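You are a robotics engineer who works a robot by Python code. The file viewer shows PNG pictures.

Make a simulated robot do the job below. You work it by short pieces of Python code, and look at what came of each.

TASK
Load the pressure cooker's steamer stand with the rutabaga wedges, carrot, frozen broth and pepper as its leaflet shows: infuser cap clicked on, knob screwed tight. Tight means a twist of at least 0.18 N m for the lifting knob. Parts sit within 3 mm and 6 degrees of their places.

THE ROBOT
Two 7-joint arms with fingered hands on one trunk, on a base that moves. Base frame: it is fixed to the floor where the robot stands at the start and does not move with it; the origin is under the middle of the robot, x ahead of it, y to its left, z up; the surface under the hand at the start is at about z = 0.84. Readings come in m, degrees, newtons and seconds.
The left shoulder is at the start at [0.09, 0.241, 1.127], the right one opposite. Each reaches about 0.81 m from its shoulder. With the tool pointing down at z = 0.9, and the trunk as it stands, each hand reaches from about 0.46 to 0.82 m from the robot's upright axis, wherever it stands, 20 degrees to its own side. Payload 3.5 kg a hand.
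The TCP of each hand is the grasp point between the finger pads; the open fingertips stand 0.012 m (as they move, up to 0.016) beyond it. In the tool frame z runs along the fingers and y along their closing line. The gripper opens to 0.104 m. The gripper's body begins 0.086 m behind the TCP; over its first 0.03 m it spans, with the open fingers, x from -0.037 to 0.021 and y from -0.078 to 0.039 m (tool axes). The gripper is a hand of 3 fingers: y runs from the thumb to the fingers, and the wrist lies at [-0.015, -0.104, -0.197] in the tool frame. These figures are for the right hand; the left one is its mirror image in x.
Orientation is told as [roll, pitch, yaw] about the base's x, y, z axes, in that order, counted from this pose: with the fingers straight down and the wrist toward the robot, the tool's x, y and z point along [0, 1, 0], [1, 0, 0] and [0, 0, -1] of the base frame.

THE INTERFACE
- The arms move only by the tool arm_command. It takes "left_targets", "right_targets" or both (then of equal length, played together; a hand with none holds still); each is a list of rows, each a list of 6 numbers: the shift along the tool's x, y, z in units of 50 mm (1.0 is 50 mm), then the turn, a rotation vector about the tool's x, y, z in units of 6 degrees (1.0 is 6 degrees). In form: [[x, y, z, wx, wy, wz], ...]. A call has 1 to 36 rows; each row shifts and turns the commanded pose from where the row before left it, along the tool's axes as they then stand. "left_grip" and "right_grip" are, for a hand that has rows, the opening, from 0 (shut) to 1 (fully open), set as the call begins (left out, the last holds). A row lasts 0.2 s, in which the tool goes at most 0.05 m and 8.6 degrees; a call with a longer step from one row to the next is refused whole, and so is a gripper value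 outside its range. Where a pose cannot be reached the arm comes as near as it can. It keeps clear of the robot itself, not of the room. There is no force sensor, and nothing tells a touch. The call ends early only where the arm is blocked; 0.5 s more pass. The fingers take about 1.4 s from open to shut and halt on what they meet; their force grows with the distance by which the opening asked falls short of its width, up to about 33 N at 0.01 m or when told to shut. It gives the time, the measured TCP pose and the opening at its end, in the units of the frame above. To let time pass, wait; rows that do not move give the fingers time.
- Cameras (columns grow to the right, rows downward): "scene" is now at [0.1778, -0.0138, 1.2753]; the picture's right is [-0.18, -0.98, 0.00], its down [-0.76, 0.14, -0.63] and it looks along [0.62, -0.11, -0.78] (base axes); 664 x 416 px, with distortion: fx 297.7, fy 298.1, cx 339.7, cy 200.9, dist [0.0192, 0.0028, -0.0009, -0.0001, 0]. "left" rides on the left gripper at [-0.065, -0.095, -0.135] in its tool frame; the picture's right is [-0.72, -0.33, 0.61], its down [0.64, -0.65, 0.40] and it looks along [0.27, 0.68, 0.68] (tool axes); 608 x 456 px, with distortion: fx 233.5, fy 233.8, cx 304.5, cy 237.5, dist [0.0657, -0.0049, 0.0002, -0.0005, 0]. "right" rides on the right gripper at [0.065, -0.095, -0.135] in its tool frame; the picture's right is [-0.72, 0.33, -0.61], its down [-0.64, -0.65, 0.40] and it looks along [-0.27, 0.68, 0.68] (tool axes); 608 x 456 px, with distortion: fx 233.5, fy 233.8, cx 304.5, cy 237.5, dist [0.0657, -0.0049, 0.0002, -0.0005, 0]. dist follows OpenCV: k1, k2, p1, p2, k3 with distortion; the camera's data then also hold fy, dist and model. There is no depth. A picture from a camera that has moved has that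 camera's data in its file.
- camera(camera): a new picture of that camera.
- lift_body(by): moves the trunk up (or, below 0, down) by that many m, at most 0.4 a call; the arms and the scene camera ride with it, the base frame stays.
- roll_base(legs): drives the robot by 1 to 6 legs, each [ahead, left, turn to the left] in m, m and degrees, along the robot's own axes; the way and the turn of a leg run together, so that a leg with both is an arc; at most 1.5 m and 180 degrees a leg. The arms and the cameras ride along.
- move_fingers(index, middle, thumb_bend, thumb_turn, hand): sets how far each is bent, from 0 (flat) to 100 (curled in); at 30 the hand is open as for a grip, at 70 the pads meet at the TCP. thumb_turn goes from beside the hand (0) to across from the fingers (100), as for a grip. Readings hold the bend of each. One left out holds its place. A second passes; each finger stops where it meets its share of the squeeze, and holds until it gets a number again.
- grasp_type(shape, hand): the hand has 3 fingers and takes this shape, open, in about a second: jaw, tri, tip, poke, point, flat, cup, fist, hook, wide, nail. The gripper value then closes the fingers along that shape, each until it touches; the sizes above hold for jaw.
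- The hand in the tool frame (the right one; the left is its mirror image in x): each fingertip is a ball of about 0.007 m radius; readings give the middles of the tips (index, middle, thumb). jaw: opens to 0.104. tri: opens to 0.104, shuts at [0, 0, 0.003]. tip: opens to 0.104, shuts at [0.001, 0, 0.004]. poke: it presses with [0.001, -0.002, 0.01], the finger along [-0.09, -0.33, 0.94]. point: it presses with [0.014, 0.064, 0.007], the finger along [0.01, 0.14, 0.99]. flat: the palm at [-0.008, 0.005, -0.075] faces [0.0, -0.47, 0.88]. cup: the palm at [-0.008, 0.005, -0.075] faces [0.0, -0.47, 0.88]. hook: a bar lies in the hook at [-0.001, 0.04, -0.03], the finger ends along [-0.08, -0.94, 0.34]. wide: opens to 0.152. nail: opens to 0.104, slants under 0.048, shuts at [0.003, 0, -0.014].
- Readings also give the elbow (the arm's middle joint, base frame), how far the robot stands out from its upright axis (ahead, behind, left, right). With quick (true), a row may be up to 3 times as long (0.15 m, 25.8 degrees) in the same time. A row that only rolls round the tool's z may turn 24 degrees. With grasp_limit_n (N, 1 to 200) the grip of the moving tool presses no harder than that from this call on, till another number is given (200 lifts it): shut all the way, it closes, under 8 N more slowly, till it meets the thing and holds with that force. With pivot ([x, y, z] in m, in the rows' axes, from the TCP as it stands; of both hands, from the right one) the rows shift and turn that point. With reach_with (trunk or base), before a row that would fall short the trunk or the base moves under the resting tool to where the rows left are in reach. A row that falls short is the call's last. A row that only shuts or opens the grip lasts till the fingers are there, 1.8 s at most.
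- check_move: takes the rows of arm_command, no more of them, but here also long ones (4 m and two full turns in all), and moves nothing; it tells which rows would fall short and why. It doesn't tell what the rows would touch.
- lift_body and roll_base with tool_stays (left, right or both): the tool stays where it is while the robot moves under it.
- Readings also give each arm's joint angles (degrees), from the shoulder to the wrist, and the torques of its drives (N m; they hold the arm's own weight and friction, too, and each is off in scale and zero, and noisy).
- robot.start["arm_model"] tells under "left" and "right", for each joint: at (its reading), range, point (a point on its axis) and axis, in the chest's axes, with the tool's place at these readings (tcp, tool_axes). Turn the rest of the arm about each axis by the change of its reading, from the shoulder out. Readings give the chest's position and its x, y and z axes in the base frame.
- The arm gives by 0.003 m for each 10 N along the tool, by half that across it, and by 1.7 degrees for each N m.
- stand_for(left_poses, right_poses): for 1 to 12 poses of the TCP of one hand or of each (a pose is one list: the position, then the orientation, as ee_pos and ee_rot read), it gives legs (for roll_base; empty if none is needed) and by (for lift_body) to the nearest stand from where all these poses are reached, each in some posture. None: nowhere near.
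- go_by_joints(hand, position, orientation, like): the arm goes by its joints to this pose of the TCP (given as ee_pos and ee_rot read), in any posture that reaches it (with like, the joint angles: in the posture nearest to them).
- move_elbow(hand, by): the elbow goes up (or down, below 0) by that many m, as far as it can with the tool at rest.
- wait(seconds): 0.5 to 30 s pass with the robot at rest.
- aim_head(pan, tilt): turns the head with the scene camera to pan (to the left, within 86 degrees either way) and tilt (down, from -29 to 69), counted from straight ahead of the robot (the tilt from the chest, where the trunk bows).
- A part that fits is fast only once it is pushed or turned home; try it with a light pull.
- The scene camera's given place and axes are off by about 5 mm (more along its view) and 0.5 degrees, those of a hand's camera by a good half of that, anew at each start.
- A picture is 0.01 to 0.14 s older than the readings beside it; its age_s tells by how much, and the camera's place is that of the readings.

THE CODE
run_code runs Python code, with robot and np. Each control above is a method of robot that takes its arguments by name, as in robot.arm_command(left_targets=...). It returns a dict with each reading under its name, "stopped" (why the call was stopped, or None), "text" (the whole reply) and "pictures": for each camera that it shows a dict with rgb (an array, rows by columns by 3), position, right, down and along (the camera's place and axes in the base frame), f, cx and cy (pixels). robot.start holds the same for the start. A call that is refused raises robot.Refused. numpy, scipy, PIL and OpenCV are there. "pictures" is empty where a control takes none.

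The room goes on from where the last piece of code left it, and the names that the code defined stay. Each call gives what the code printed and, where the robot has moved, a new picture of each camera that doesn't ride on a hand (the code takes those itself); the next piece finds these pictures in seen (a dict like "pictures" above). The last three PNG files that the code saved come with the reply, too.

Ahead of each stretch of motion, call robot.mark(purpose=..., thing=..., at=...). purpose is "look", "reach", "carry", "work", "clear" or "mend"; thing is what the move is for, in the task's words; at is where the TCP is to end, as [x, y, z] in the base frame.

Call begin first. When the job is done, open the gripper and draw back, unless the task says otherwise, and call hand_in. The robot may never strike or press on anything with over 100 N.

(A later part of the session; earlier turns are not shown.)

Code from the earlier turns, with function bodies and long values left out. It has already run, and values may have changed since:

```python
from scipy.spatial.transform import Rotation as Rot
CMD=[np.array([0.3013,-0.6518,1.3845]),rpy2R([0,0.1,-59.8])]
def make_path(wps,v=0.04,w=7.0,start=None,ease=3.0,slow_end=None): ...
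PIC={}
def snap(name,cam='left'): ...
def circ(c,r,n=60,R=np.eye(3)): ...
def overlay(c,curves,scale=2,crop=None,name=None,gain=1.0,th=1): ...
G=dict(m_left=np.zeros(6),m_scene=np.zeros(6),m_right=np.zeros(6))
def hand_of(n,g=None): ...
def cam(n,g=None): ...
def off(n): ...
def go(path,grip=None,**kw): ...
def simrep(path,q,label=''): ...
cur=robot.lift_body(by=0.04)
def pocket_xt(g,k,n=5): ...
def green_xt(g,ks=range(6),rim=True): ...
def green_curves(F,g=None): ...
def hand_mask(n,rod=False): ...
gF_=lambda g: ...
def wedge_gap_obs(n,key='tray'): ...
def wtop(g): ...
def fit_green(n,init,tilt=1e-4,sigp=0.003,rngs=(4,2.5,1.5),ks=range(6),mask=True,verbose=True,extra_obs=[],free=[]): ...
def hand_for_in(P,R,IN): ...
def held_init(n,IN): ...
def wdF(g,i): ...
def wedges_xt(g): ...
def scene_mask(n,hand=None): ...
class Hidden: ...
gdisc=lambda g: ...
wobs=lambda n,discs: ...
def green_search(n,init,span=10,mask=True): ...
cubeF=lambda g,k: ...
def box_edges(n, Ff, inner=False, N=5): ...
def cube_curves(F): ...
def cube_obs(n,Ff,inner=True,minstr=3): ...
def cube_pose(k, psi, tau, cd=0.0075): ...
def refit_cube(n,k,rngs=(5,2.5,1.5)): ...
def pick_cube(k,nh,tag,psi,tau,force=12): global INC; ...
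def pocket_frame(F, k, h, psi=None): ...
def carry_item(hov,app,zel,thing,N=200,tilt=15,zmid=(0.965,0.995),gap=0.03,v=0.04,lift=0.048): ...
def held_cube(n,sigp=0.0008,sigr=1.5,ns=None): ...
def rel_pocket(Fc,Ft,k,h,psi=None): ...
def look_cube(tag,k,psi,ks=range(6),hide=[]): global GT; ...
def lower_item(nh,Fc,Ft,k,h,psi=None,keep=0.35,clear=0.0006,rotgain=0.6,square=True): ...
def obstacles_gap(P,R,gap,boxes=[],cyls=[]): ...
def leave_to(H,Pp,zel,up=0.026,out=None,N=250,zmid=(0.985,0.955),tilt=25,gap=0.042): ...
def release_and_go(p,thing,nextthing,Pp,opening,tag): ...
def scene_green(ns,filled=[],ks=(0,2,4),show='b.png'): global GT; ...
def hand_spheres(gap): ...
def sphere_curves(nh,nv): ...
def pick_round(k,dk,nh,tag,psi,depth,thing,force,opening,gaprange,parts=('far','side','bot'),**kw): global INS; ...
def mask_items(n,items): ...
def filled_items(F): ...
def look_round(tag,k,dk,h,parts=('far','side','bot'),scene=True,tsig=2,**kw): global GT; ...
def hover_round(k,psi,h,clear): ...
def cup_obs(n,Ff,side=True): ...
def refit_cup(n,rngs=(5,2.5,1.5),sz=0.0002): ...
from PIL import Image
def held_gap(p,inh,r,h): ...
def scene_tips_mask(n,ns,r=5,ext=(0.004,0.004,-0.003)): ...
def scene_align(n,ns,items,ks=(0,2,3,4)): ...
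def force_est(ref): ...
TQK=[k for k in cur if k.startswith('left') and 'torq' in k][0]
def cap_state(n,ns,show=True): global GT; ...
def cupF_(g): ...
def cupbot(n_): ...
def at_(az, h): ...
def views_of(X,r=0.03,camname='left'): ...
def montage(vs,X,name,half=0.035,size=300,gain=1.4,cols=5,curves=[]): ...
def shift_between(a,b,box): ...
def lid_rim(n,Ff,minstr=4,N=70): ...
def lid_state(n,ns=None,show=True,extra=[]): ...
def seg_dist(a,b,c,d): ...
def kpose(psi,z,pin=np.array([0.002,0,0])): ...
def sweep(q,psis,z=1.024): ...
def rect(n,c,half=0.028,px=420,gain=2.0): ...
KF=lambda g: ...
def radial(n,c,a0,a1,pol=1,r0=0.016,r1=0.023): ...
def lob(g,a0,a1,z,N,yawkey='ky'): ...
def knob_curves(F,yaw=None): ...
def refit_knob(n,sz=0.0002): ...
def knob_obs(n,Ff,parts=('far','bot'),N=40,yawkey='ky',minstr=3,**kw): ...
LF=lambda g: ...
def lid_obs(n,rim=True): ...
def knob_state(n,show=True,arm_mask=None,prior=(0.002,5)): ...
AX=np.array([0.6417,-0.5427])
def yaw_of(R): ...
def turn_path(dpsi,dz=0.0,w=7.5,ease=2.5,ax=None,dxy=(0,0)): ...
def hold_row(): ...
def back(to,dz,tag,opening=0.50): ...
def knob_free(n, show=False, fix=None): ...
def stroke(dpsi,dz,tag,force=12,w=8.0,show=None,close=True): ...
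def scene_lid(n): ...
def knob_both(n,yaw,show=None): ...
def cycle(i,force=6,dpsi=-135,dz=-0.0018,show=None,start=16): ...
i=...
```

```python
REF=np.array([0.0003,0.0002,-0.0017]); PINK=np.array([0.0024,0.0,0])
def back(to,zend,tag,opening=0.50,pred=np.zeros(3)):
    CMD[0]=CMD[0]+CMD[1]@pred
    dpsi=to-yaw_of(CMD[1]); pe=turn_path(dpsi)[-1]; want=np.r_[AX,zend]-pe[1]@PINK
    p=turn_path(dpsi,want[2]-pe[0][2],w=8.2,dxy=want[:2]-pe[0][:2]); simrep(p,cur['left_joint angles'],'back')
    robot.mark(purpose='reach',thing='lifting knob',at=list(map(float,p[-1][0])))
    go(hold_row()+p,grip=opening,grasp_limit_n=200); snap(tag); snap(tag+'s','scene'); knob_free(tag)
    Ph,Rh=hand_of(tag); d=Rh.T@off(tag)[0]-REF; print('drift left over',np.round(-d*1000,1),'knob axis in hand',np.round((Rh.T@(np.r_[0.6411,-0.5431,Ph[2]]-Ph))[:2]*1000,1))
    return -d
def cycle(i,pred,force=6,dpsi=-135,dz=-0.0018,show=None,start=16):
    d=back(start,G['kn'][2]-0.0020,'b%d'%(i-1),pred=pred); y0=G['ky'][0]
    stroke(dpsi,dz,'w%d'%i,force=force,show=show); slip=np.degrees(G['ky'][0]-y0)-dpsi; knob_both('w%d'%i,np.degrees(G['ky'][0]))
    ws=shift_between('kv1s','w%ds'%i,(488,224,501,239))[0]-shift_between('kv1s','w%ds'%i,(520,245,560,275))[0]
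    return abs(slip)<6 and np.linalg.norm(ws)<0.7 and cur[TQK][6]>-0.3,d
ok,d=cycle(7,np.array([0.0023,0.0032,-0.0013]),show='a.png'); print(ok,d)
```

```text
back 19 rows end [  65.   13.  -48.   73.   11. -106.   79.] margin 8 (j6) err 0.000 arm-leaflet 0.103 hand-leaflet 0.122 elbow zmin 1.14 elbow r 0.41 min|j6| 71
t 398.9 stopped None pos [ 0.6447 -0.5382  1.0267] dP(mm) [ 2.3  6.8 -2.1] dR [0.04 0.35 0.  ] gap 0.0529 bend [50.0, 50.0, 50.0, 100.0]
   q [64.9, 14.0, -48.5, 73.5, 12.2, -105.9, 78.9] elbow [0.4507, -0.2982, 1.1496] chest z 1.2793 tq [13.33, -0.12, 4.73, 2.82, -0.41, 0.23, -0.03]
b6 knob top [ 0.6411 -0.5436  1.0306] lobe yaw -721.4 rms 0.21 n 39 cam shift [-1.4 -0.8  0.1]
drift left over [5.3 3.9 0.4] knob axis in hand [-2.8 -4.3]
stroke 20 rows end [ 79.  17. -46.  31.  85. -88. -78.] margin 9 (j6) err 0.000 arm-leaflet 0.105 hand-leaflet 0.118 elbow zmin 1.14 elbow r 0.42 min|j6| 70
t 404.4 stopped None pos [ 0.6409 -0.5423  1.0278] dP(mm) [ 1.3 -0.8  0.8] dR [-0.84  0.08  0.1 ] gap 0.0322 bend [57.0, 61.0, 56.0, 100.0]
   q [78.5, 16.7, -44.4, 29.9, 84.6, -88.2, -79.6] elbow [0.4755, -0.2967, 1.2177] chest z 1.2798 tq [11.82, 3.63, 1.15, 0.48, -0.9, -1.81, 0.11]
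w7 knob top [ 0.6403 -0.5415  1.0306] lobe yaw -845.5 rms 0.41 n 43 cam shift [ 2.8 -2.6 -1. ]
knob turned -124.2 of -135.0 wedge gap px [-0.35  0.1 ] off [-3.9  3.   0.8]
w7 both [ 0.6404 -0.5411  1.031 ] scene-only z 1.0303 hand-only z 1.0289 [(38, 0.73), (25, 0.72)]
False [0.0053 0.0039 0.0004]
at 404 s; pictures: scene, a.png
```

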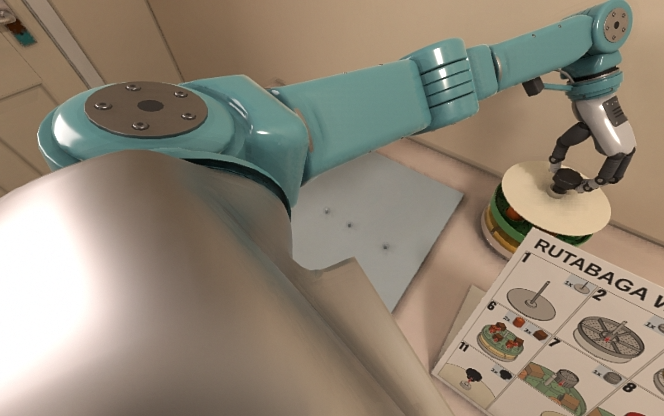

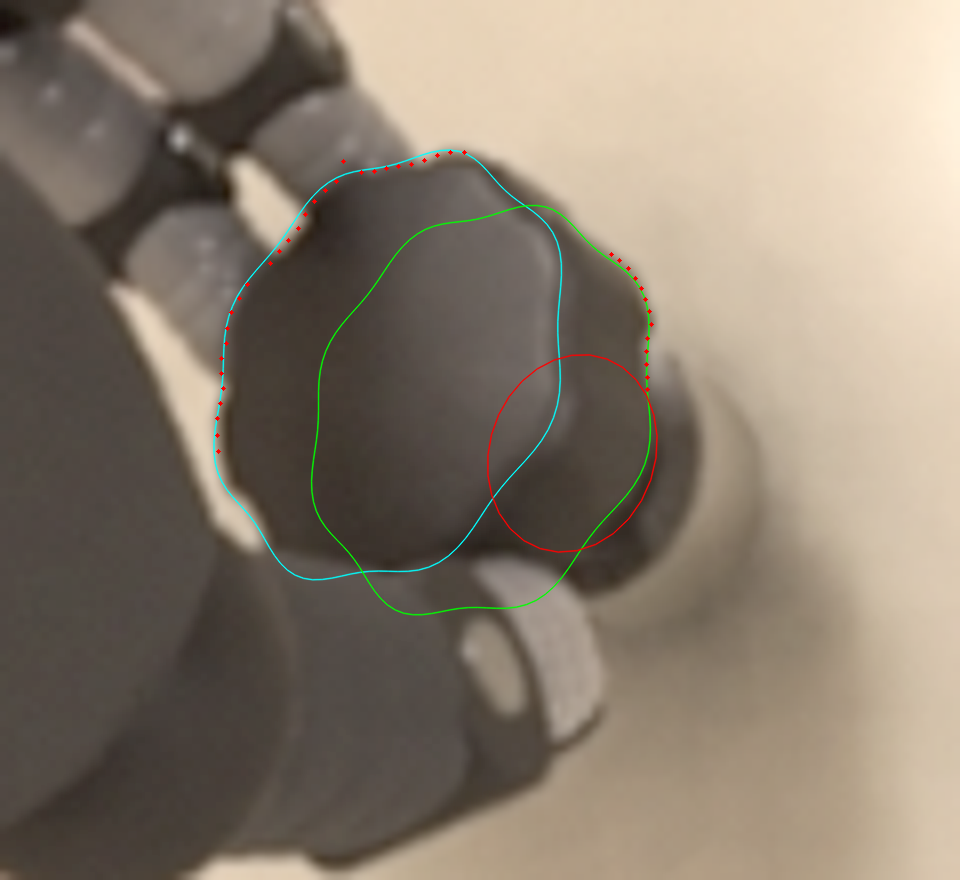

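```python
for n_ in ['b1','b2','b3','b4','b5','b6']:
    Pn,Rn=PIC[n_]['nom']; print(n_,'actual-cmd base (nominal)',np.round((Pn-PIC[n_]['cmd'][0])*1000,1),'fitted',np.round(-off(n_)[0]*1000,1))
for n_ in ['w2','w3','w4','w5','w6','w7']:
    Pn,Rn=PIC[n_]['nom']; print(n_,'actual-cmd base (nominal)',np.round((Pn-PIC[n_]['cmd'][0])*1000,1),'pos',np.round(Pn,4))
for a in ('w6s','b6s','w7s'):
    print(a,'lid left edge',shift_between('b1s',a,(500,165,525,200))[0],'base edge',shift_between('b1s',a,(478,222,492,245))[0],'wedge',shift_between('b1s',a,(488,224,501,239))[0],'leaflet',shift_between('b1s',a,(520,245,560,275))[0])
Image.fromarray(np.hstack([overlay(cam(a),[(circ(G['lf'][:3]-[0,0,0.0158],0.0903,90),0)],5,(475,150,625,270),None,1.2) for a in ('b6s','w7s')])).save('a.png')
print(force_est(PIC['w3']['state'][TQK]))
```

```text
b1 actual-cmd base (nominal) [ 0.9  0.5 -2.4] fitted [ 0.  -0.5 -2.2]
b2 actual-cmd base (nominal) [ 0.1  0.4 -1.4] fitted [ 0.2  0.3 -1.5]
b3 actual-cmd base (nominal) [ 1.6  1.7 -1.9] fitted [ 0.9  0.9 -1.2]
b4 actual-cmd base (nominal) [ 1.9  1.9 -1.2] fitted [ 1.2  1.6 -0.8]
b5 actual-cmd base (nominal) [ 2.5  3.4 -0.7] fitted [ 2.   2.2 -0.6]
b6 actual-cmd base (nominal) [ 3.5  6.6 -2.3] fitted [ 2.1  5.8 -2.2]
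w2 actual-cmd base (nominal) [-0.1  0.  -0.5] pos [ 0.6392 -0.5419  1.0282]
w3 actual-cmd base (nominal) [-0.4 -0.5 -0.5] pos [ 0.6389 -0.5425  1.0286]
w4 actual-cmd base (nominal) [ 0.5 -0.7 -0.2] pos [ 0.6399 -0.5426  1.0285]
w5 actual-cmd base (nominal) [ 0.  -0.   0.2] pos [ 0.6393 -0.5419  1.0282]
w6 actual-cmd base (nominal) [ 1.  -1.   0.2] pos [ 0.6403 -0.5429  1.0278]
w7 actual-cmd base (nominal) [ 1.  -0.4  0.2] pos [ 0.6406 -0.5419  1.0272]
w6s lid left edge [-0.71 -2.06] base edge [-0.14 -0.01] wedge [-0.29 -0.1 ] leaflet [-0.71 -0.44]
b6s lid left edge [0.18 0.14] base edge [-0.01 -0.01] wedge [ 0.03 -0.02] leaflet [-0.04 -0.09]
w7s lid left edge [-2.67 -2.  ] base edge [-0.45 -0.07] wedge [-1.17 -0.03] leaflet [-0.79 -0.29]
(array([  6.4, -10.1,   1.7]), array([-3.59,  2.54, -2.08, -1.84, -0.81, -2.53,  0.3 ]))
at 404 s; pictures: a.png
```

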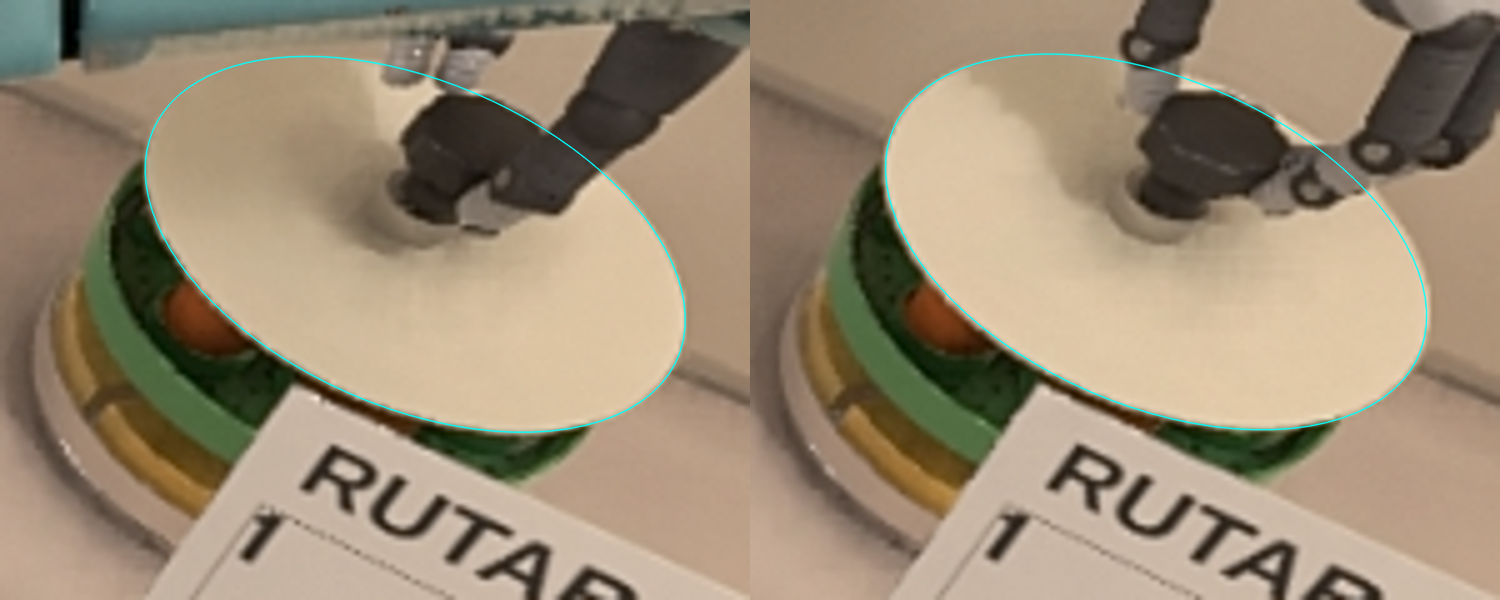

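```python
for n_ in ['kt','b1','w2','b2','b3','b4','b5','b6','w7']:
    s_=PIC[n_]['state']; print(n_,{k:(np.round(v,4).tolist()) for k,v in s_.items() if ('chest' in k and 'pos' in k) or k.startswith('base')})
CMD[0]=CMD[0]+[0.0033,0.0064,-0.0003]
robot.mark(purpose='mend',thing='lifting knob',at=list(map(float,CMD[0]+[0.002,-0.004,0])))
go(make_path([(CMD[0]+[0.0018,-0.0036,0.0005],CMD[1])],v=0.002,ease=1)); n='w7e'; snap(n); snap(n+'s','scene'); print(force_est(PIC['w3']['state'][TQK]))
a='w7es'; print(a,'base edge',shift_between('w6s',a,(478,222,492,245))[0],'wedge',shift_between('w6s',a,(488,224,501,239))[0],'lid',shift_between('w6s',a,(500,190,530,225))[0],'leaflet',shift_between('w6s',a,(520,245,560,275))[0])
G['kn'][2]=1.0303; knob_free(n,'a.png')
```

```text
kt {'chest position': [0.0474, -0.3846, 1.2802]}
b1 {'chest position': [0.0482, -0.385, 1.2789]}
w2 {'chest position': [0.0477, -0.3851, 1.2786]}
b2 {'chest position': [0.0489, -0.3858, 1.2782]}
b3 {'chest position': [0.0482, -0.3841, 1.2792]}
b4 {'chest position': [0.0477, -0.3853, 1.2795]}
b5 {'chest position': [0.0475, -0.3847, 1.279]}
b6 {'chest position': [0.049, -0.3851, 1.2793]}
w7 {'chest position': [0.0481, -0.3864, 1.2798]}
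t 405.3 stopped None pos [ 0.6436 -0.5432  1.0267] dP(mm) [-1.1 -4.5 -0.5] dR [-0.76  0.03  0.  ] gap 0.0324 bend [57.0, 61.0, 56.0, 100.0]
   q [80.1, 14.9, -44.6, 25.2, 84.3, -88.1, -81.8] elbow [0.4728, -0.3066, 1.2249] chest z 1.2797 tq [14.32, 3.96, 1.39, 0.77, -0.84, -1.32, 0.04]
(array([ 4.2, -9.6, -1.4]), array([-1.09,  2.87, -1.84, -1.55, -0.75, -2.04,  0.23]))
w7es base edge [-0.19  0.1 ] wedge [-0.4  -0.09] lid [-0.95 -0.06] leaflet [-0.36  0.21]
w7e knob top [ 0.6407 -0.5423  1.0307] lobe yaw -845.3 rms 0.31 n 43 cam shift [ 1.  -2.4 -0.4]
at 405 s; pictures: scene, a.png
```

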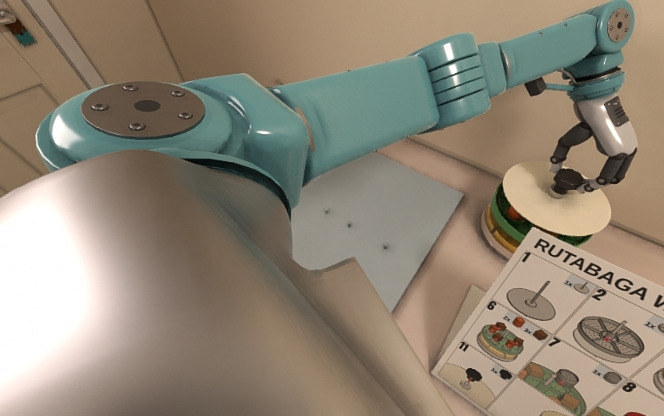

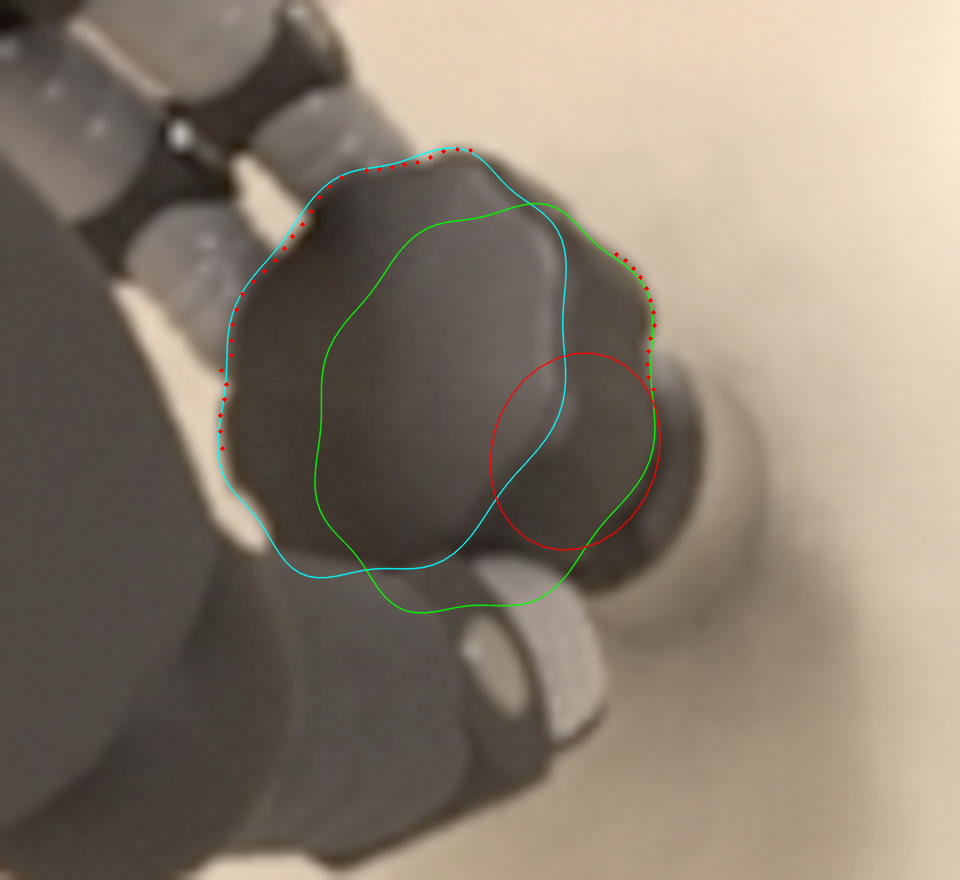

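```python
want=np.r_[AX,1.0285]-CMD[1]@PINK; print(np.round((want-CMD[0])*1000,1))
go([(want,CMD[1])],grip=0.54,grasp_limit_n=200); n='w7f'; snap(n); snap(n+'s','scene'); print(force_est(PIC['w3']['state'][TQK]))
knob_free(n,'a.png'); knob_both(n,np.degrees(G['ky'][0])); Pn,Rn=PIC[n]['nom']; print('actual-cmd nominal',np.round((Pn-CMD[0])*1000,1),'fitted',np.round(-off(n)[0]*1000,1))
for ref in ('w2s','w3s'):
    a=n+'s'; print(ref,'base edge',shift_between(ref,a,(478,222,492,245))[0],'wedge',shift_between(ref,a,(488,224,501,239))[0],'carrot',shift_between(ref,a,(505,203,523,222))[0],'lid',shift_between(ref,a,(500,190,530,225))[0],'leaflet',shift_between(ref,a,(520,245,560,275))[0],'mat',shift_between(ref,a,(440,180,470,220))[0])
Image.fromarray(np.hstack([overlay(cam(a),[],5,(475,150,625,270),None,1.2) for a in ('w2s','w7fs')])).save('b.png')
```

```text
[-5.1 -2.8  1.3]
t 406.0 stopped None pos [ 0.6385 -0.5429  1.0269] dP(mm) [-1.1 -1.4 -1.6] dR [-0.4   0.06  0.3 ] gap 0.0352 bend [55.0, 57.0, 55.0, 100.0]
   q [78.5, 16.3, -44.5, 30.3, 84.1, -88.3, -78.7] elbow [0.4752, -0.2981, 1.2191] chest z 1.2794 tq [14.27, 0.9, 3.89, 2.44, 0.62, -0.43, 0.13]
(array([ 5.1, -3. , -1.3]), array([-1.14, -0.19,  0.66,  0.12,  0.71, -1.15,  0.32]))
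w7f knob top [ 0.6409 -0.5428  1.0303] lobe yaw -861.1 rms 0.19 n 36 cam shift [ 0.1 -0.1 -0.4]
w7f both [ 0.6409 -0.5428  1.0303] scene-only z 1.0302 hand-only z 1.0298 [(37, 0.2), (29, 0.23)]
actual-cmd nominal [-1.  -0.6 -0.8] fitted [-0.9 -0.7 -1.2]
w2s base edge [-0.05  0.15] wedge [-0.    0.22] carrot [-0.25  0.14] lid [-0.04  0.18] leaflet [0.14 0.36] mat [0.08 0.19]
w3s base edge [ 0.02 -0.08] wedge [0.08 0.1 ] carrot [-0.    0.03] lid [0.1  0.06] leaflet [0.28 0.45] mat [0.09 0.13]
at 406 s; pictures: scene, a.png, b.png
```

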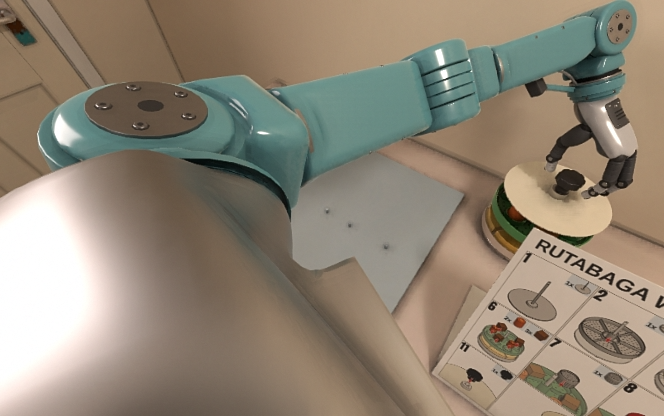

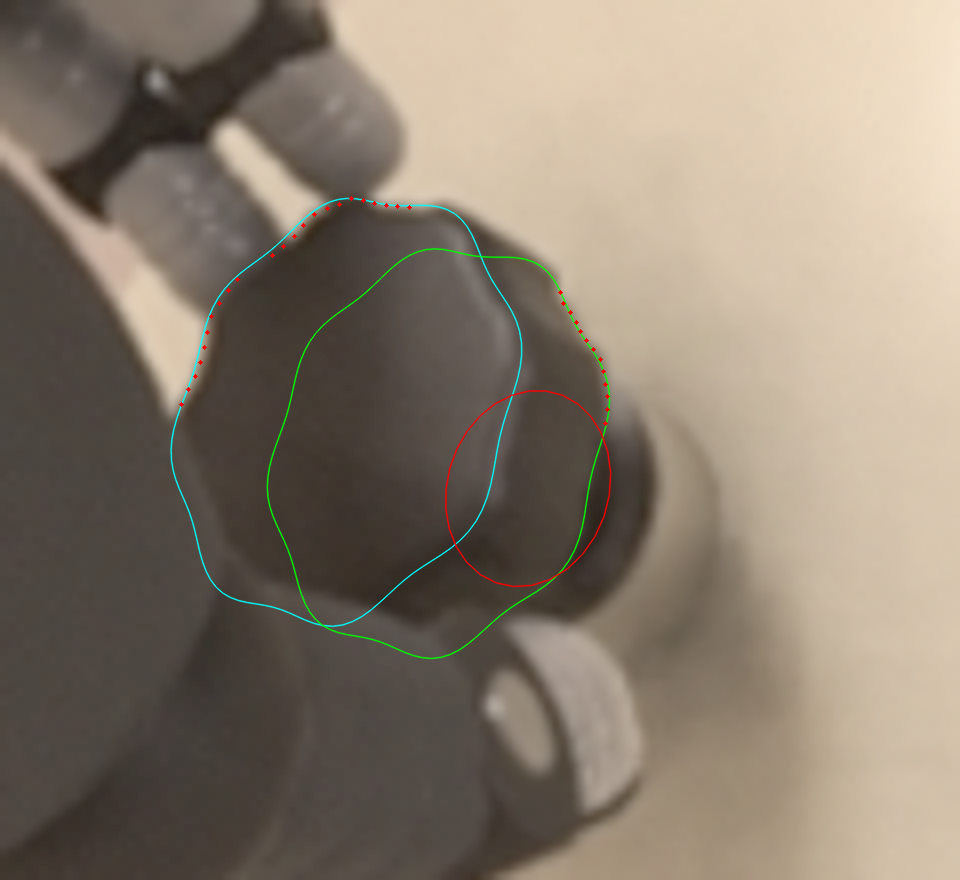

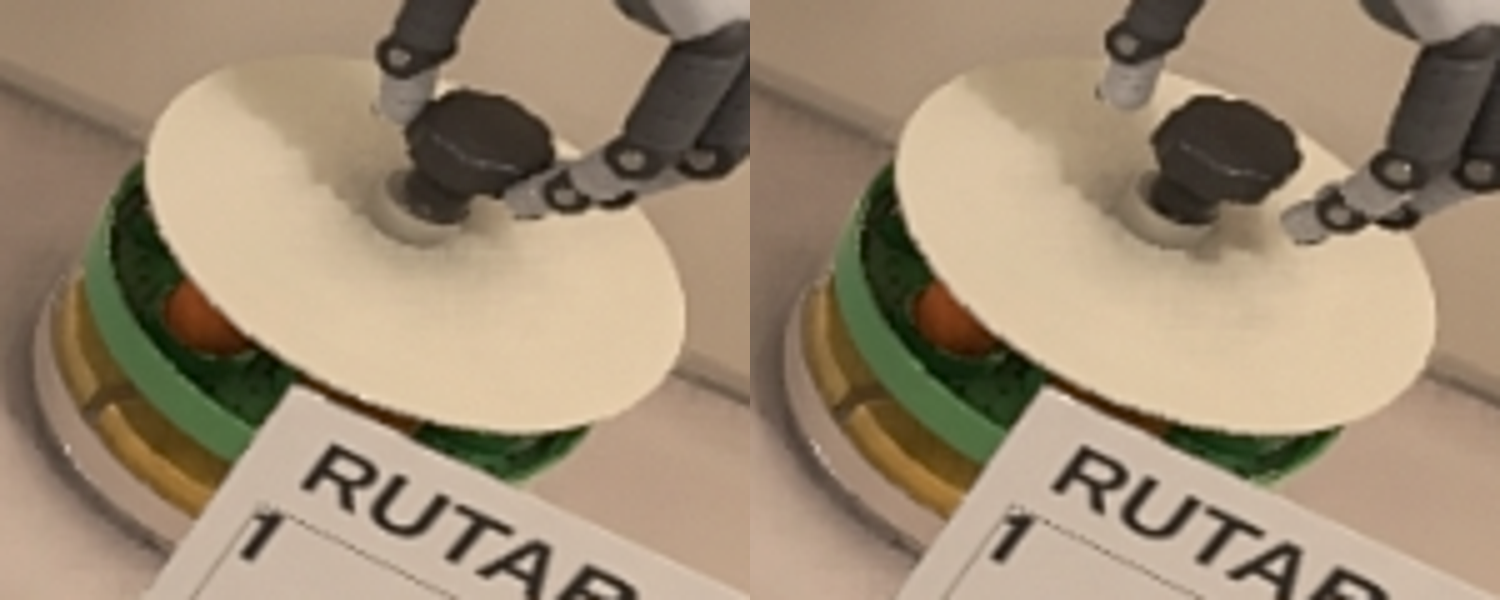

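```python
def back(to,zend,tag,opening=0.50,pred=np.zeros(3),hold=True):
    CMD[0]=CMD[0]+pred
    dpsi=to-yaw_of(CMD[1]); pe=turn_path(dpsi)[-1]; want=np.r_[AX,zend]-pe[1]@PINK
    p=turn_path(dpsi,want[2]-pe[0][2],w=8.2,dxy=want[:2]-pe[0][:2]); simrep(p,cur['left_joint angles'],'back')
    robot.mark(purpose='reach',thing='lifting knob',at=list(map(float,p[-1][0])))
    if hold: go(hold_row()+p,grip=opening,grasp_limit_n=200)
    else: go(p)
    snap(tag); snap(tag+'s','scene'); knob_free(tag); Ph,Rh=hand_of(tag)
    d=0.5*((PIC[tag]['nom'][0]-CMD[0])-[0.0005,0.00045,-0.0019])+0.5*((Ph-CMD[0])-[0.0001,-0.0001,-0.0018])
    kh=(Rh.T@(np.r_[0.6411,-0.5431,Ph[2]]-Ph))[:2]; print('drift left over',np.round(d*1000,1),'knob axis in hand',np.round(kh*1000,1))
    CMD[0]=CMD[0]+d*0.85
    if np.linalg.norm(kh-[0.0024,-0.0006])>0.0022: raise RuntimeError('off centre')
    return d
def cycle(i,pred,force=6,dpsi=-135,dz=-0.0016,show=None,start=16,hold=True):
    d=back(start,G['kn'][2]-0.0020,'b%d'%(i-1),pred=pred,hold=hold); y0=G['ky'][0]
    stroke(dpsi,dz,'w%d'%i,force=force,show=show); slip=np.degrees(G['ky'][0]-y0)-dpsi; knob_both('w%d'%i,np.degrees(G['ky'][0]))
    ws=shift_between('w3s','w%ds'%i,(488,224,501,239))[0]-shift_between('w3s','w%ds'%i,(440,180,470,220))[0]; f_=force_est(PIC['w3']['state'][TQK]); print('wedge vs mat',ws,'force vs w3',f_)
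    return abs(slip)<6 and np.linalg.norm(ws)<0.6 and cur[TQK][6]>-0.32 and np.linalg.norm(f_[0])<6,d
ok,d=cycle(8,np.array([0.0001,0.0001,0.0]),show='a.png',hold=False); print(ok,d)
```

```text
back 19 rows end [  66.   13.  -50.   73.   13. -106.   80.] margin 8 (j6) err 0.000 arm-leaflet 0.105 hand-leaflet 0.119 elbow zmin 1.14 elbow r 0.42 min|j6| 70
t 410.6 stopped None pos [ 0.6408 -0.5454  1.0264] dP(mm) [-1.6 -0.4 -1.9] dR [-0.25  0.27  0.3 ] gap 0.0565 bend [48.0, 48.0, 49.0, 100.0]
   q [66.0, 13.5, -50.4, 72.7, 13.5, -105.8, 80.8] elbow [0.4482, -0.3019, 1.1504] chest z 1.2793 tq [14.25, -0.52, 4.88, 2.43, -0.57, 0.08, 0.04]
b7 knob top [ 0.6414 -0.5434  1.0298] lobe yaw -862.5 rms 0.44 n 40 cam shift [-0.6 -0.6 -0.4]
drift left over [-1.6 -0.8  0.6] knob axis in hand [2.6 1.1]
stroke 20 rows end [ 79.  17. -47.  31.  86. -88. -78.] margin 9 (j6) err 0.000 arm-leaflet 0.107 hand-leaflet 0.117 elbow zmin 1.14 elbow r 0.42 min|j6| 69
t 416.3 stopped None pos [ 0.6387 -0.5407  1.025 ] dP(mm) [-1.4 -0.6 -2.2] dR [0.06 0.27 0.3 ] gap 0.0359 bend [56.0, 56.0, 57.0, 100.0]
   q [78.8, 16.5, -45.7, 29.6, 85.0, -88.3, -79.0] elbow [0.4745, -0.3027, 1.2174] chest z 1.2791 tq [13.37, 1.65, 2.98, 1.8, -0.09, 0.15, -0.03]
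w8 knob top [ 0.6408 -0.5429  1.0298] lobe yaw -996.0 rms 0.21 n 38 cam shift [ 0.3 -0.6 -0.1]
knob turned -133.6 of -135.0 wedge gap px [-0.01  0.19] off [0.5 0.9 1.1]
w8 both [ 0.6408 -0.5429  1.0299] scene-only z 1.0297 hand-only z 1.0296 [(38, 0.3), (30, 0.15)]
wedge vs mat [-0.11  0.11] force vs w3 (array([ 2. , -2.2,  1.9]), array([-2.04,  0.56, -0.25, -0.52,  0.  , -0.57,  0.16]))
True [-0.0016 -0.0008  0.0006]
at 416 s; pictures: scene, a.png
```

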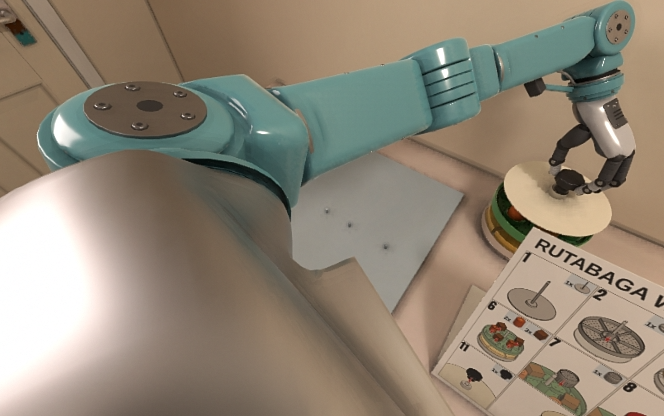

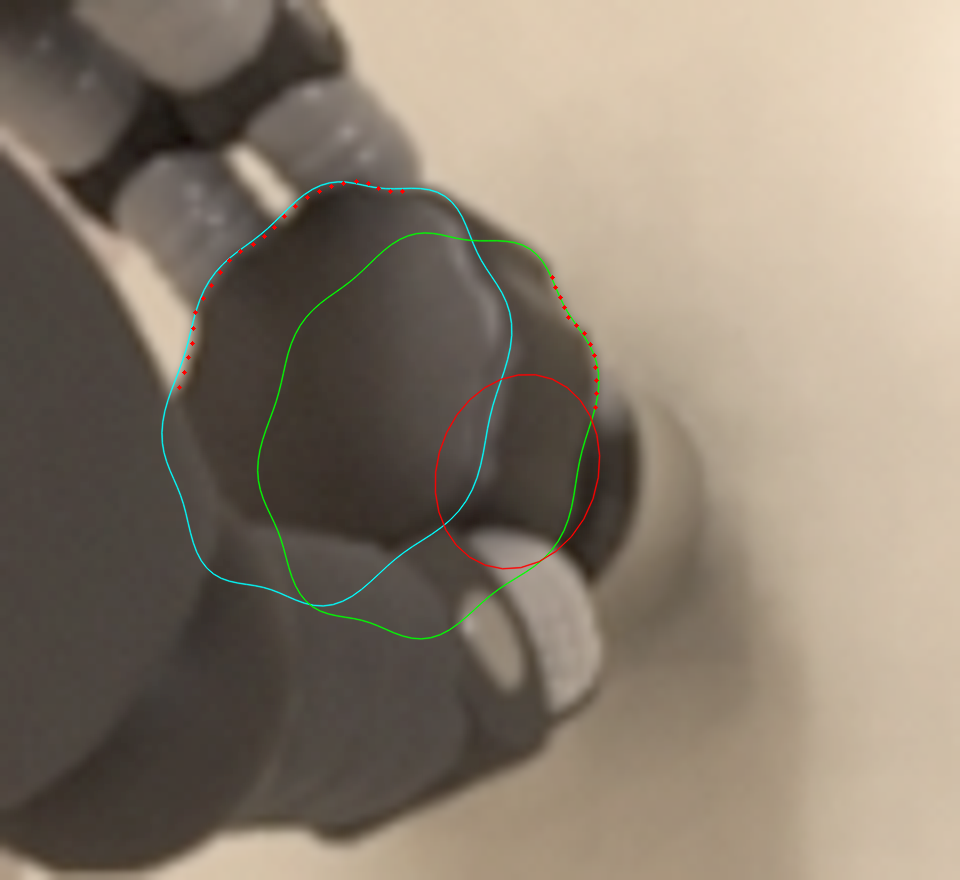

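```python
for i in (9,10,11):
    ok,d=cycle(i,np.array([0.0002,0.0002,0.0001]),show='a.png'); print('---',i,ok)
    if not ok: break
overlay(cam('w%ds'%i),[],16,(540,150,605,210),'b.png',gain=1.3)
```

```text
back 19 rows end [  66.   14.  -51.   73.   14. -106.   81.] margin 9 (j6) err 0.000 arm-leaflet 0.106 hand-leaflet 0.118 elbow zmin 1.14 elbow r 0.42 min|j6| 69
t 421.5 stopped None pos [ 0.6434 -0.5456  1.0246] dP(mm) [ 1.  -0.6 -3.4] dR [-0.12  0.2   0.1 ] gap 0.05 bend [50.0, 50.0, 51.0, 100.0]
   q [66.7, 14.0, -51.9, 72.2, 14.9, -105.0, 81.7] elbow [0.4522, -0.303, 1.1553] chest z 1.2797 tq [14.21, -0.6, 4.79, 2.29, -0.52, 0.08, 0.09]
b8 knob top [ 0.6411 -0.5434  1.0293] lobe yaw -994.3 rms 0.36 n 35 cam shift [-0.5 -0.3  0.2]
drift left over [ 0.2 -1.2 -0.9] knob axis in hand [ 3.4 -0.7]
stroke 20 rows end [ 79.  18. -48.  32.  87. -88. -78.] margin 10 (j6) err 0.000 arm-leaflet 0.109 hand-leaflet 0.117 elbow zmin 1.15 elbow r 0.42 min|j6| 68
t 426.9 stopped None pos [ 0.638  -0.5402  1.0234] dP(mm) [-0.7  0.8 -2.2] dR [-0.29  0.46  0.2 ] gap 0.0346 bend [58.0, 57.0, 57.0, 100.0]
   q [78.6, 17.3, -47.7, 30.9, 87.4, -87.5, -78.4] elbow [0.4776, -0.2953, 1.2154] chest z 1.2784 tq [13.49, 1.01, 2.53, 1.63, 0.0, -0.01, -0.09]
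w9 knob top [ 0.6409 -0.5431  1.0293] lobe yaw -1128.7 rms 0.17 n 36 cam shift [ 0.2 -0.6 -0.2]
knob turned -134.4 of -135.0 wedge gap px [-0.15 -0.33] off [0.7 0.4 1.3]
w9 both [ 0.6409 -0.543   1.0294] scene-only z 1.0292 hand-only z 1.0291 [(36, 0.18), (30, 0.16)]
wedge vs mat [ 0.05 -0.3 ] force vs w3 (array([ 2.8, -1.9,  1.9]), array([-1.92, -0.08, -0.7 , -0.69,  0.09, -0.73,  0.1 ]))
--- 9 True
back 19 rows end [  68.   15.  -53.   73.   17. -105.   82.] margin 9 (j6) err 0.000 arm-leaflet 0.110 hand-leaflet 0.117 elbow zmin 1.15 elbow r 0.42 min|j6| 68
t 432.2 stopped None pos [ 0.6417 -0.545   1.0236] dP(mm) [-0.7  0.  -3.8] dR [-0.15  0.29  0.1 ] gap 0.0495 bend [50.0, 50.0, 51.0, 100.0]
   q [67.5, 15.0, -53.7, 72.7, 17.0, -104.9, 82.8] elbow [0.456, -0.2949, 1.1592] chest z 1.2791 tq [14.08, -0.77, 4.81, 2.09, -0.56, 0.09, 0.03]
b9 knob top [ 0.6417 -0.543   1.0282] lobe yaw -1127.7 rms 0.20 n 37 cam shift [-0.6 -0.5  1.2]
drift left over [-0.7 -0.  -1. ] knob axis in hand [ 2.1 -0. ]
stroke 20 rows end [ 79.  17. -50.  31.  89. -87. -79.] margin 10 (j6) err 0.000 arm-leaflet 0.111 hand-leaflet 0.117 elbow zmin 1.15 elbow r 0.42 min|j6| 67
t 437.4 stopped None pos [ 0.6401 -0.5411  1.024 ] dP(mm) [ 0.1  0.  -0.9] dR [-0.08  0.23  0.3 ] gap 0.0349 bend [57.0, 57.0, 56.0, 100.0]
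   q [79.5, 16.9, -49.3, 29.5, 88.3, -87.1, -78.9] elbow [0.4753, -0.297, 1.2171] chest z 1.278 tq [14.07, 1.89, 3.2, 2.08, 0.05, 0.29, -0.03]
w10 knob top [ 0.6408 -0.5431  1.0287] lobe yaw -1260.7 rms 0.15 n 38 cam shift [-0.1 -0.7  0.1]
knob turned -133.0 of -135.0 wedge gap px [-0.11 -0.21] off [0.5 0.8 0.6]
w10 both [ 0.6408 -0.543   1.0288] scene-only z 1.0288 hand-only z 1.0285 [(38, 0.25), (29, 0.18)]
wedge vs mat [ 0.   -0.11] force vs w3 (array([ 1.5, -2.2,  0.8]), array([-1.34,  0.8 , -0.03, -0.24,  0.14, -0.43,  0.16]))
--- 10 True
back 19 rows end [  68.   16.  -55.   73.   18. -105.   84.] margin 9 (j6) err 0.000 arm-leaflet 0.113 hand-leaflet 0.118 elbow zmin 1.16 elbow r 0.42 min|j6| 67
t 442.9 stopped None pos [ 0.6424 -0.5451  1.0249] dP(mm) [ 0.  -0.1 -1.9] dR [0.04 0.35 0.3 ] gap 0.0495 bend [50.0, 50.0, 52.0, 100.0]
   q [68.8, 15.5, -55.9, 72.2, 19.1, -104.5, 84.3] elbow [0.4616, -0.2986, 1.1608] chest z 1.2794 tq [13.9, -0.62, 5.56, 2.4, -0.58, -0.01, 0.02]
b10 knob top [ 0.6414 -0.5433  1.0283] lobe yaw -1262.0 rms 0.40 n 37 cam shift [-0.5 -0.6 -0.3]
drift left over [-0.1 -0.2  0.6] knob axis in hand [ 2.4 -0.5]
stroke 20 rows end [ 80.  18. -52.  31.  90. -87. -78.] margin 10 (j6) err 0.000 arm-leaflet 0.115 hand-leaflet 0.118 elbow zmin 1.16 elbow r 0.43 min|j6| 66
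t 448.5 stopped None pos [ 0.6389 -0.543   1.0238] dP(mm) [-0.7 -1.6 -1.9] dR [-0.24  0.55  0.2 ] gap 0.0328 bend [57.0, 58.0, 56.0, 100.0]
   q [80.0, 16.7, -51.0, 28.4, 90.1, -86.7, -79.5] elbow [0.4772, -0.2995, 1.2213] chest z 1.279 tq [13.74, -0.13, 3.33, 1.38, 0.2, 0.24, -0.12]
w11 knob top [ 0.6405 -0.5426  1.0288] lobe yaw -1392.5 rms 0.27 n 38 cam shift [-0.1 -0.9 -0.1]
knob turned -130.5 of -135.0 wedge gap px [-0.31 -0.28] off [0.8 1.5 1.2]
w11 both [ 0.6404 -0.5429  1.0286] scene-only z 1.0282 hand-only z 1.0282 [(38, 0.57), (30, 0.11)]
wedge vs mat [-0.13 -0.06] force vs w3 (array([2.6, 0.2, 2.1]), array([-1.67, -1.22,  0.1 , -0.94,  0.29, -0.48,  0.07]))
--- 11 True
at 448 s; pictures: scene, a.png, b.png
```

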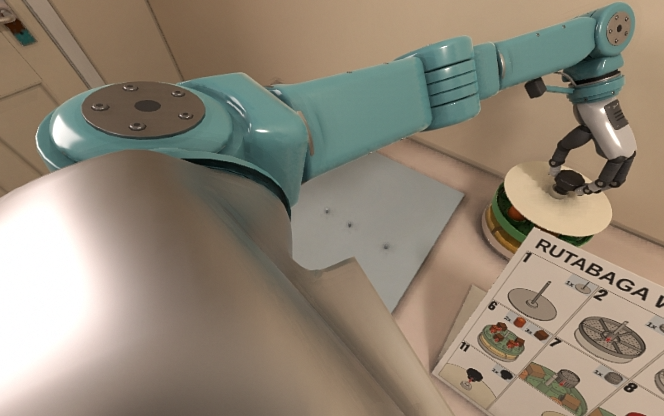

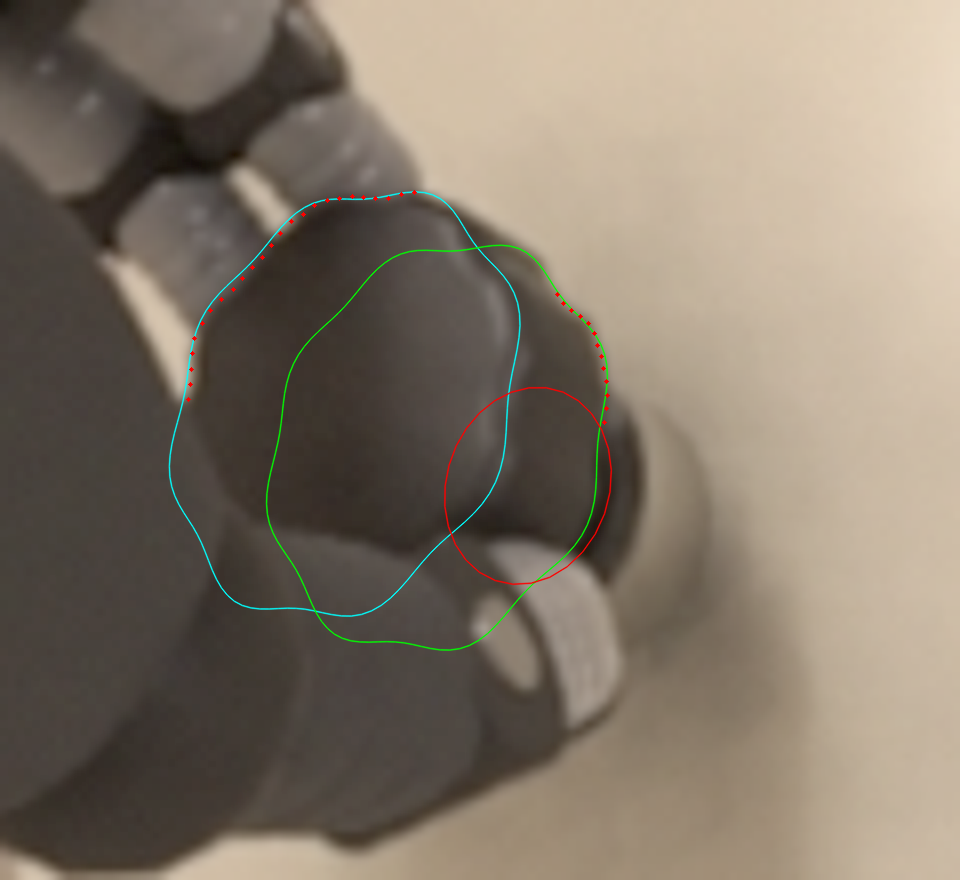

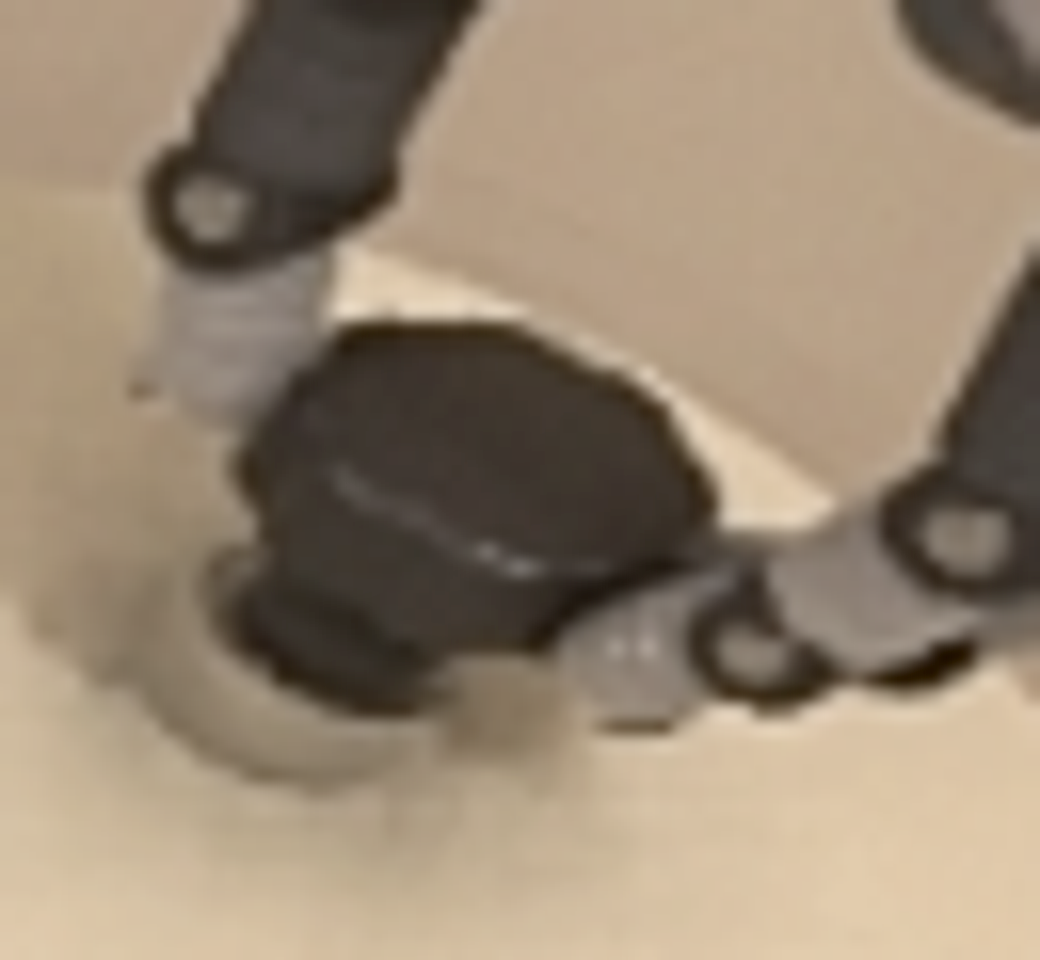

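```python
def part(dpsi,dz,tag,force=6,close=False,show='a.png',w=8.0):
    y0=G['ky'][0]; stroke(dpsi,dz,tag,force=force,show=show,close=close,w=w); slip=np.degrees(G['ky'][0]-y0)-dpsi
    ws=shift_between('w3s',tag+'s',(488,224,501,239))[0]-shift_between('w3s',tag+'s',(440,180,470,220))[0]; cs=shift_between('w3s',tag+'s',(505,203,523,222))[0]-shift_between('w3s',tag+'s',(440,180,470,220))[0]
    print('>>',tag,'slip %.1f'%slip,'wedge',ws,'carrot',cs,'j7',cur[TQK][6]); return abs(slip)<5 and np.linalg.norm(ws)<0.6 and np.linalg.norm(cs)<0.8 and cur[TQK][6]>-0.2
d=back(16,G['kn'][2]-0.0022,'b11',pred=np.array([0.0,0.0,0.0]))
for j in range(3):
    ok=part(-45,-0.0008 if j==0 else -0.0004,'w12%s'%'abc'[j],close=(j==0))
    if not ok: break
```

```text
back 19 rows end [  70.   16.  -57.   73.   20. -104.   85.] margin 10 (j6) err 0.000 arm-leaflet 0.115 hand-leaflet 0.118 elbow zmin 1.16 elbow r 0.43 min|j6| 66
t 453.8 stopped None pos [ 0.6413 -0.5475  1.0224] dP(mm) [-1.1 -2.5 -4. ] dR [-0.27  0.36  0.4 ] gap 0.0493 bend [50.0, 50.0, 51.0, 100.0]
   q [69.5, 16.0, -57.8, 72.2, 20.8, -103.8, 85.7] elbow [0.4579, -0.2962, 1.1668] chest z 1.2791 tq [14.0, -0.59, 4.95, 2.38, -0.58, 0.0, 0.08]
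b11 knob top [ 0.6414 -0.5429  1.0274] lobe yaw -1390.6 rms 0.19 n 36 cam shift [-0.6 -0.5  0.5]
drift left over [-1.1 -1.8 -1.6] knob axis in hand [3.6 0.9]
stroke 9 rows end [ 66.  31. -57.  87.  37. -80.  49.] margin 11 (j6) err 0.000 arm-leaflet 0.115 hand-leaflet 0.119 elbow zmin 1.16 elbow r 0.43 min|j6| 79
t 456.7 stopped None pos [ 0.6392 -0.5454  1.0221] dP(mm) [ 0.4 -0.2 -2.1] dR [0.04 0.   0.2 ] gap 0.0336 bend [57.0, 56.0, 57.0, 100.0]
   q [66.4, 30.9, -57.5, 86.4, 36.6, -79.3, 49.2] elbow [0.4755, -0.219, 1.1616] chest z 1.2783 tq [11.35, 1.8, 5.71, 1.24, -0.35, -0.04, -0.13]
w12a knob top [ 0.6411 -0.5435  1.0276] lobe yaw -1421.1 rms 0.34 n 33 cam shift [-0.4 -0.3  0.4]
knob turned -30.5 of -45.0 wedge gap px [-0.16 -0.34] off [0.  0.9 0.8]
>> w12a slip 14.5 wedge [-0.25  0.15] carrot [-0.08  0.37] j7 -0.13
at 457 s; pictures: scene, a.png
```

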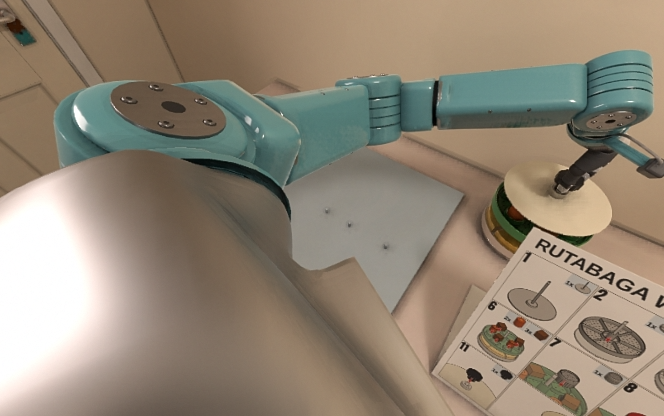

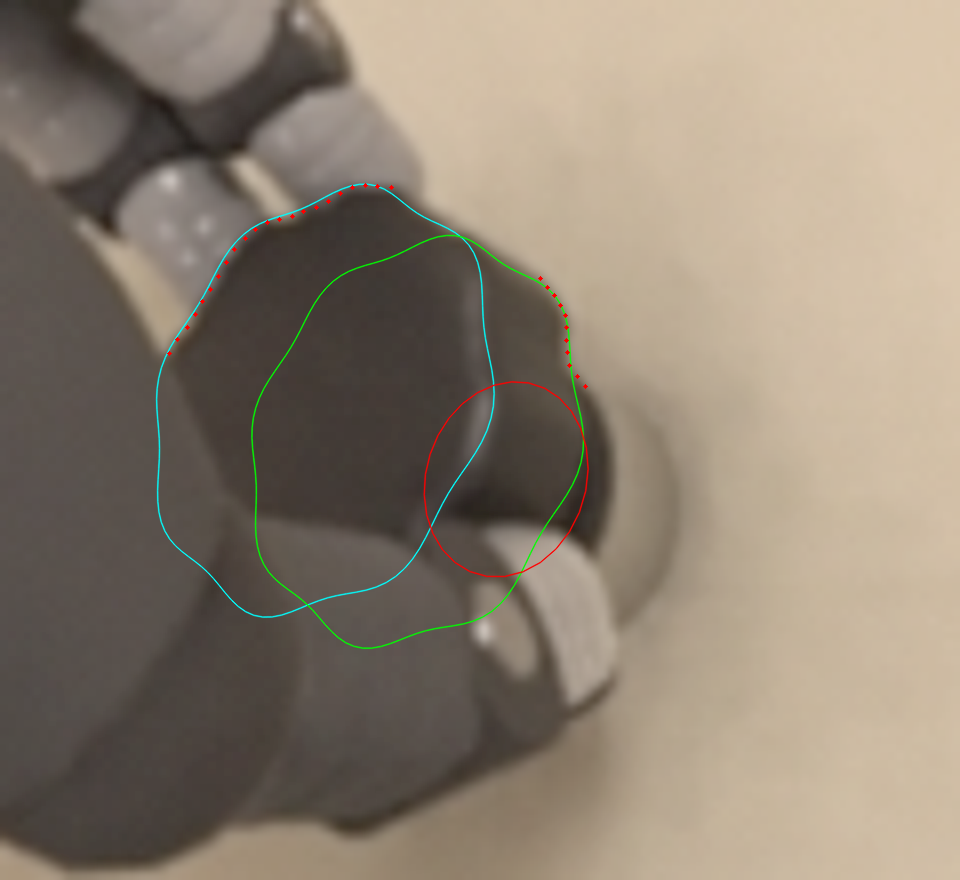

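```python
part(-18,-0.0003,'w13',force=18,close=True,w=5)
overlay(cam('w13s'),[],6,(475,150,625,270),'b.png',1.2)
```

```text
stroke 7 rows end [ 66.  35. -57.  85.  48. -70.  28.] margin 35 (j6) err 0.000 arm-leaflet 0.152 hand-leaflet 0.115 elbow zmin 1.16 elbow r 0.47 min|j6| 70
t 458.7 stopped None pos [ 0.6381 -0.5444  1.0222] dP(mm) [-0.1 -0.2 -1.7] dR [-0.09  0.28  0.7 ] gap 0.0328 bend [58.0, 57.0, 57.0, 100.0]
   q [66.9, 34.5, -57.7, 84.6, 48.5, -69.4, 29.4] elbow [0.4789, -0.2014, 1.1717] chest z 1.2795 tq [12.77, 3.1, 7.1, 1.08, -0.68, 0.52, -0.24]
w13 knob top [ 0.6407 -0.5436  1.028 ] lobe yaw -1435.1 rms 0.40 n 34 cam shift [-0.  -0.9  0.3]
knob turned -14.0 of -18.0 wedge gap px [ 0.02 -0.26] off [-0.   1.3  0.6]
>> w13 slip 4.0 wedge [-0.26  0.24] carrot [-0.15  0.26] j7 -0.24
at 459 s; pictures: scene, a.png, b.png
```

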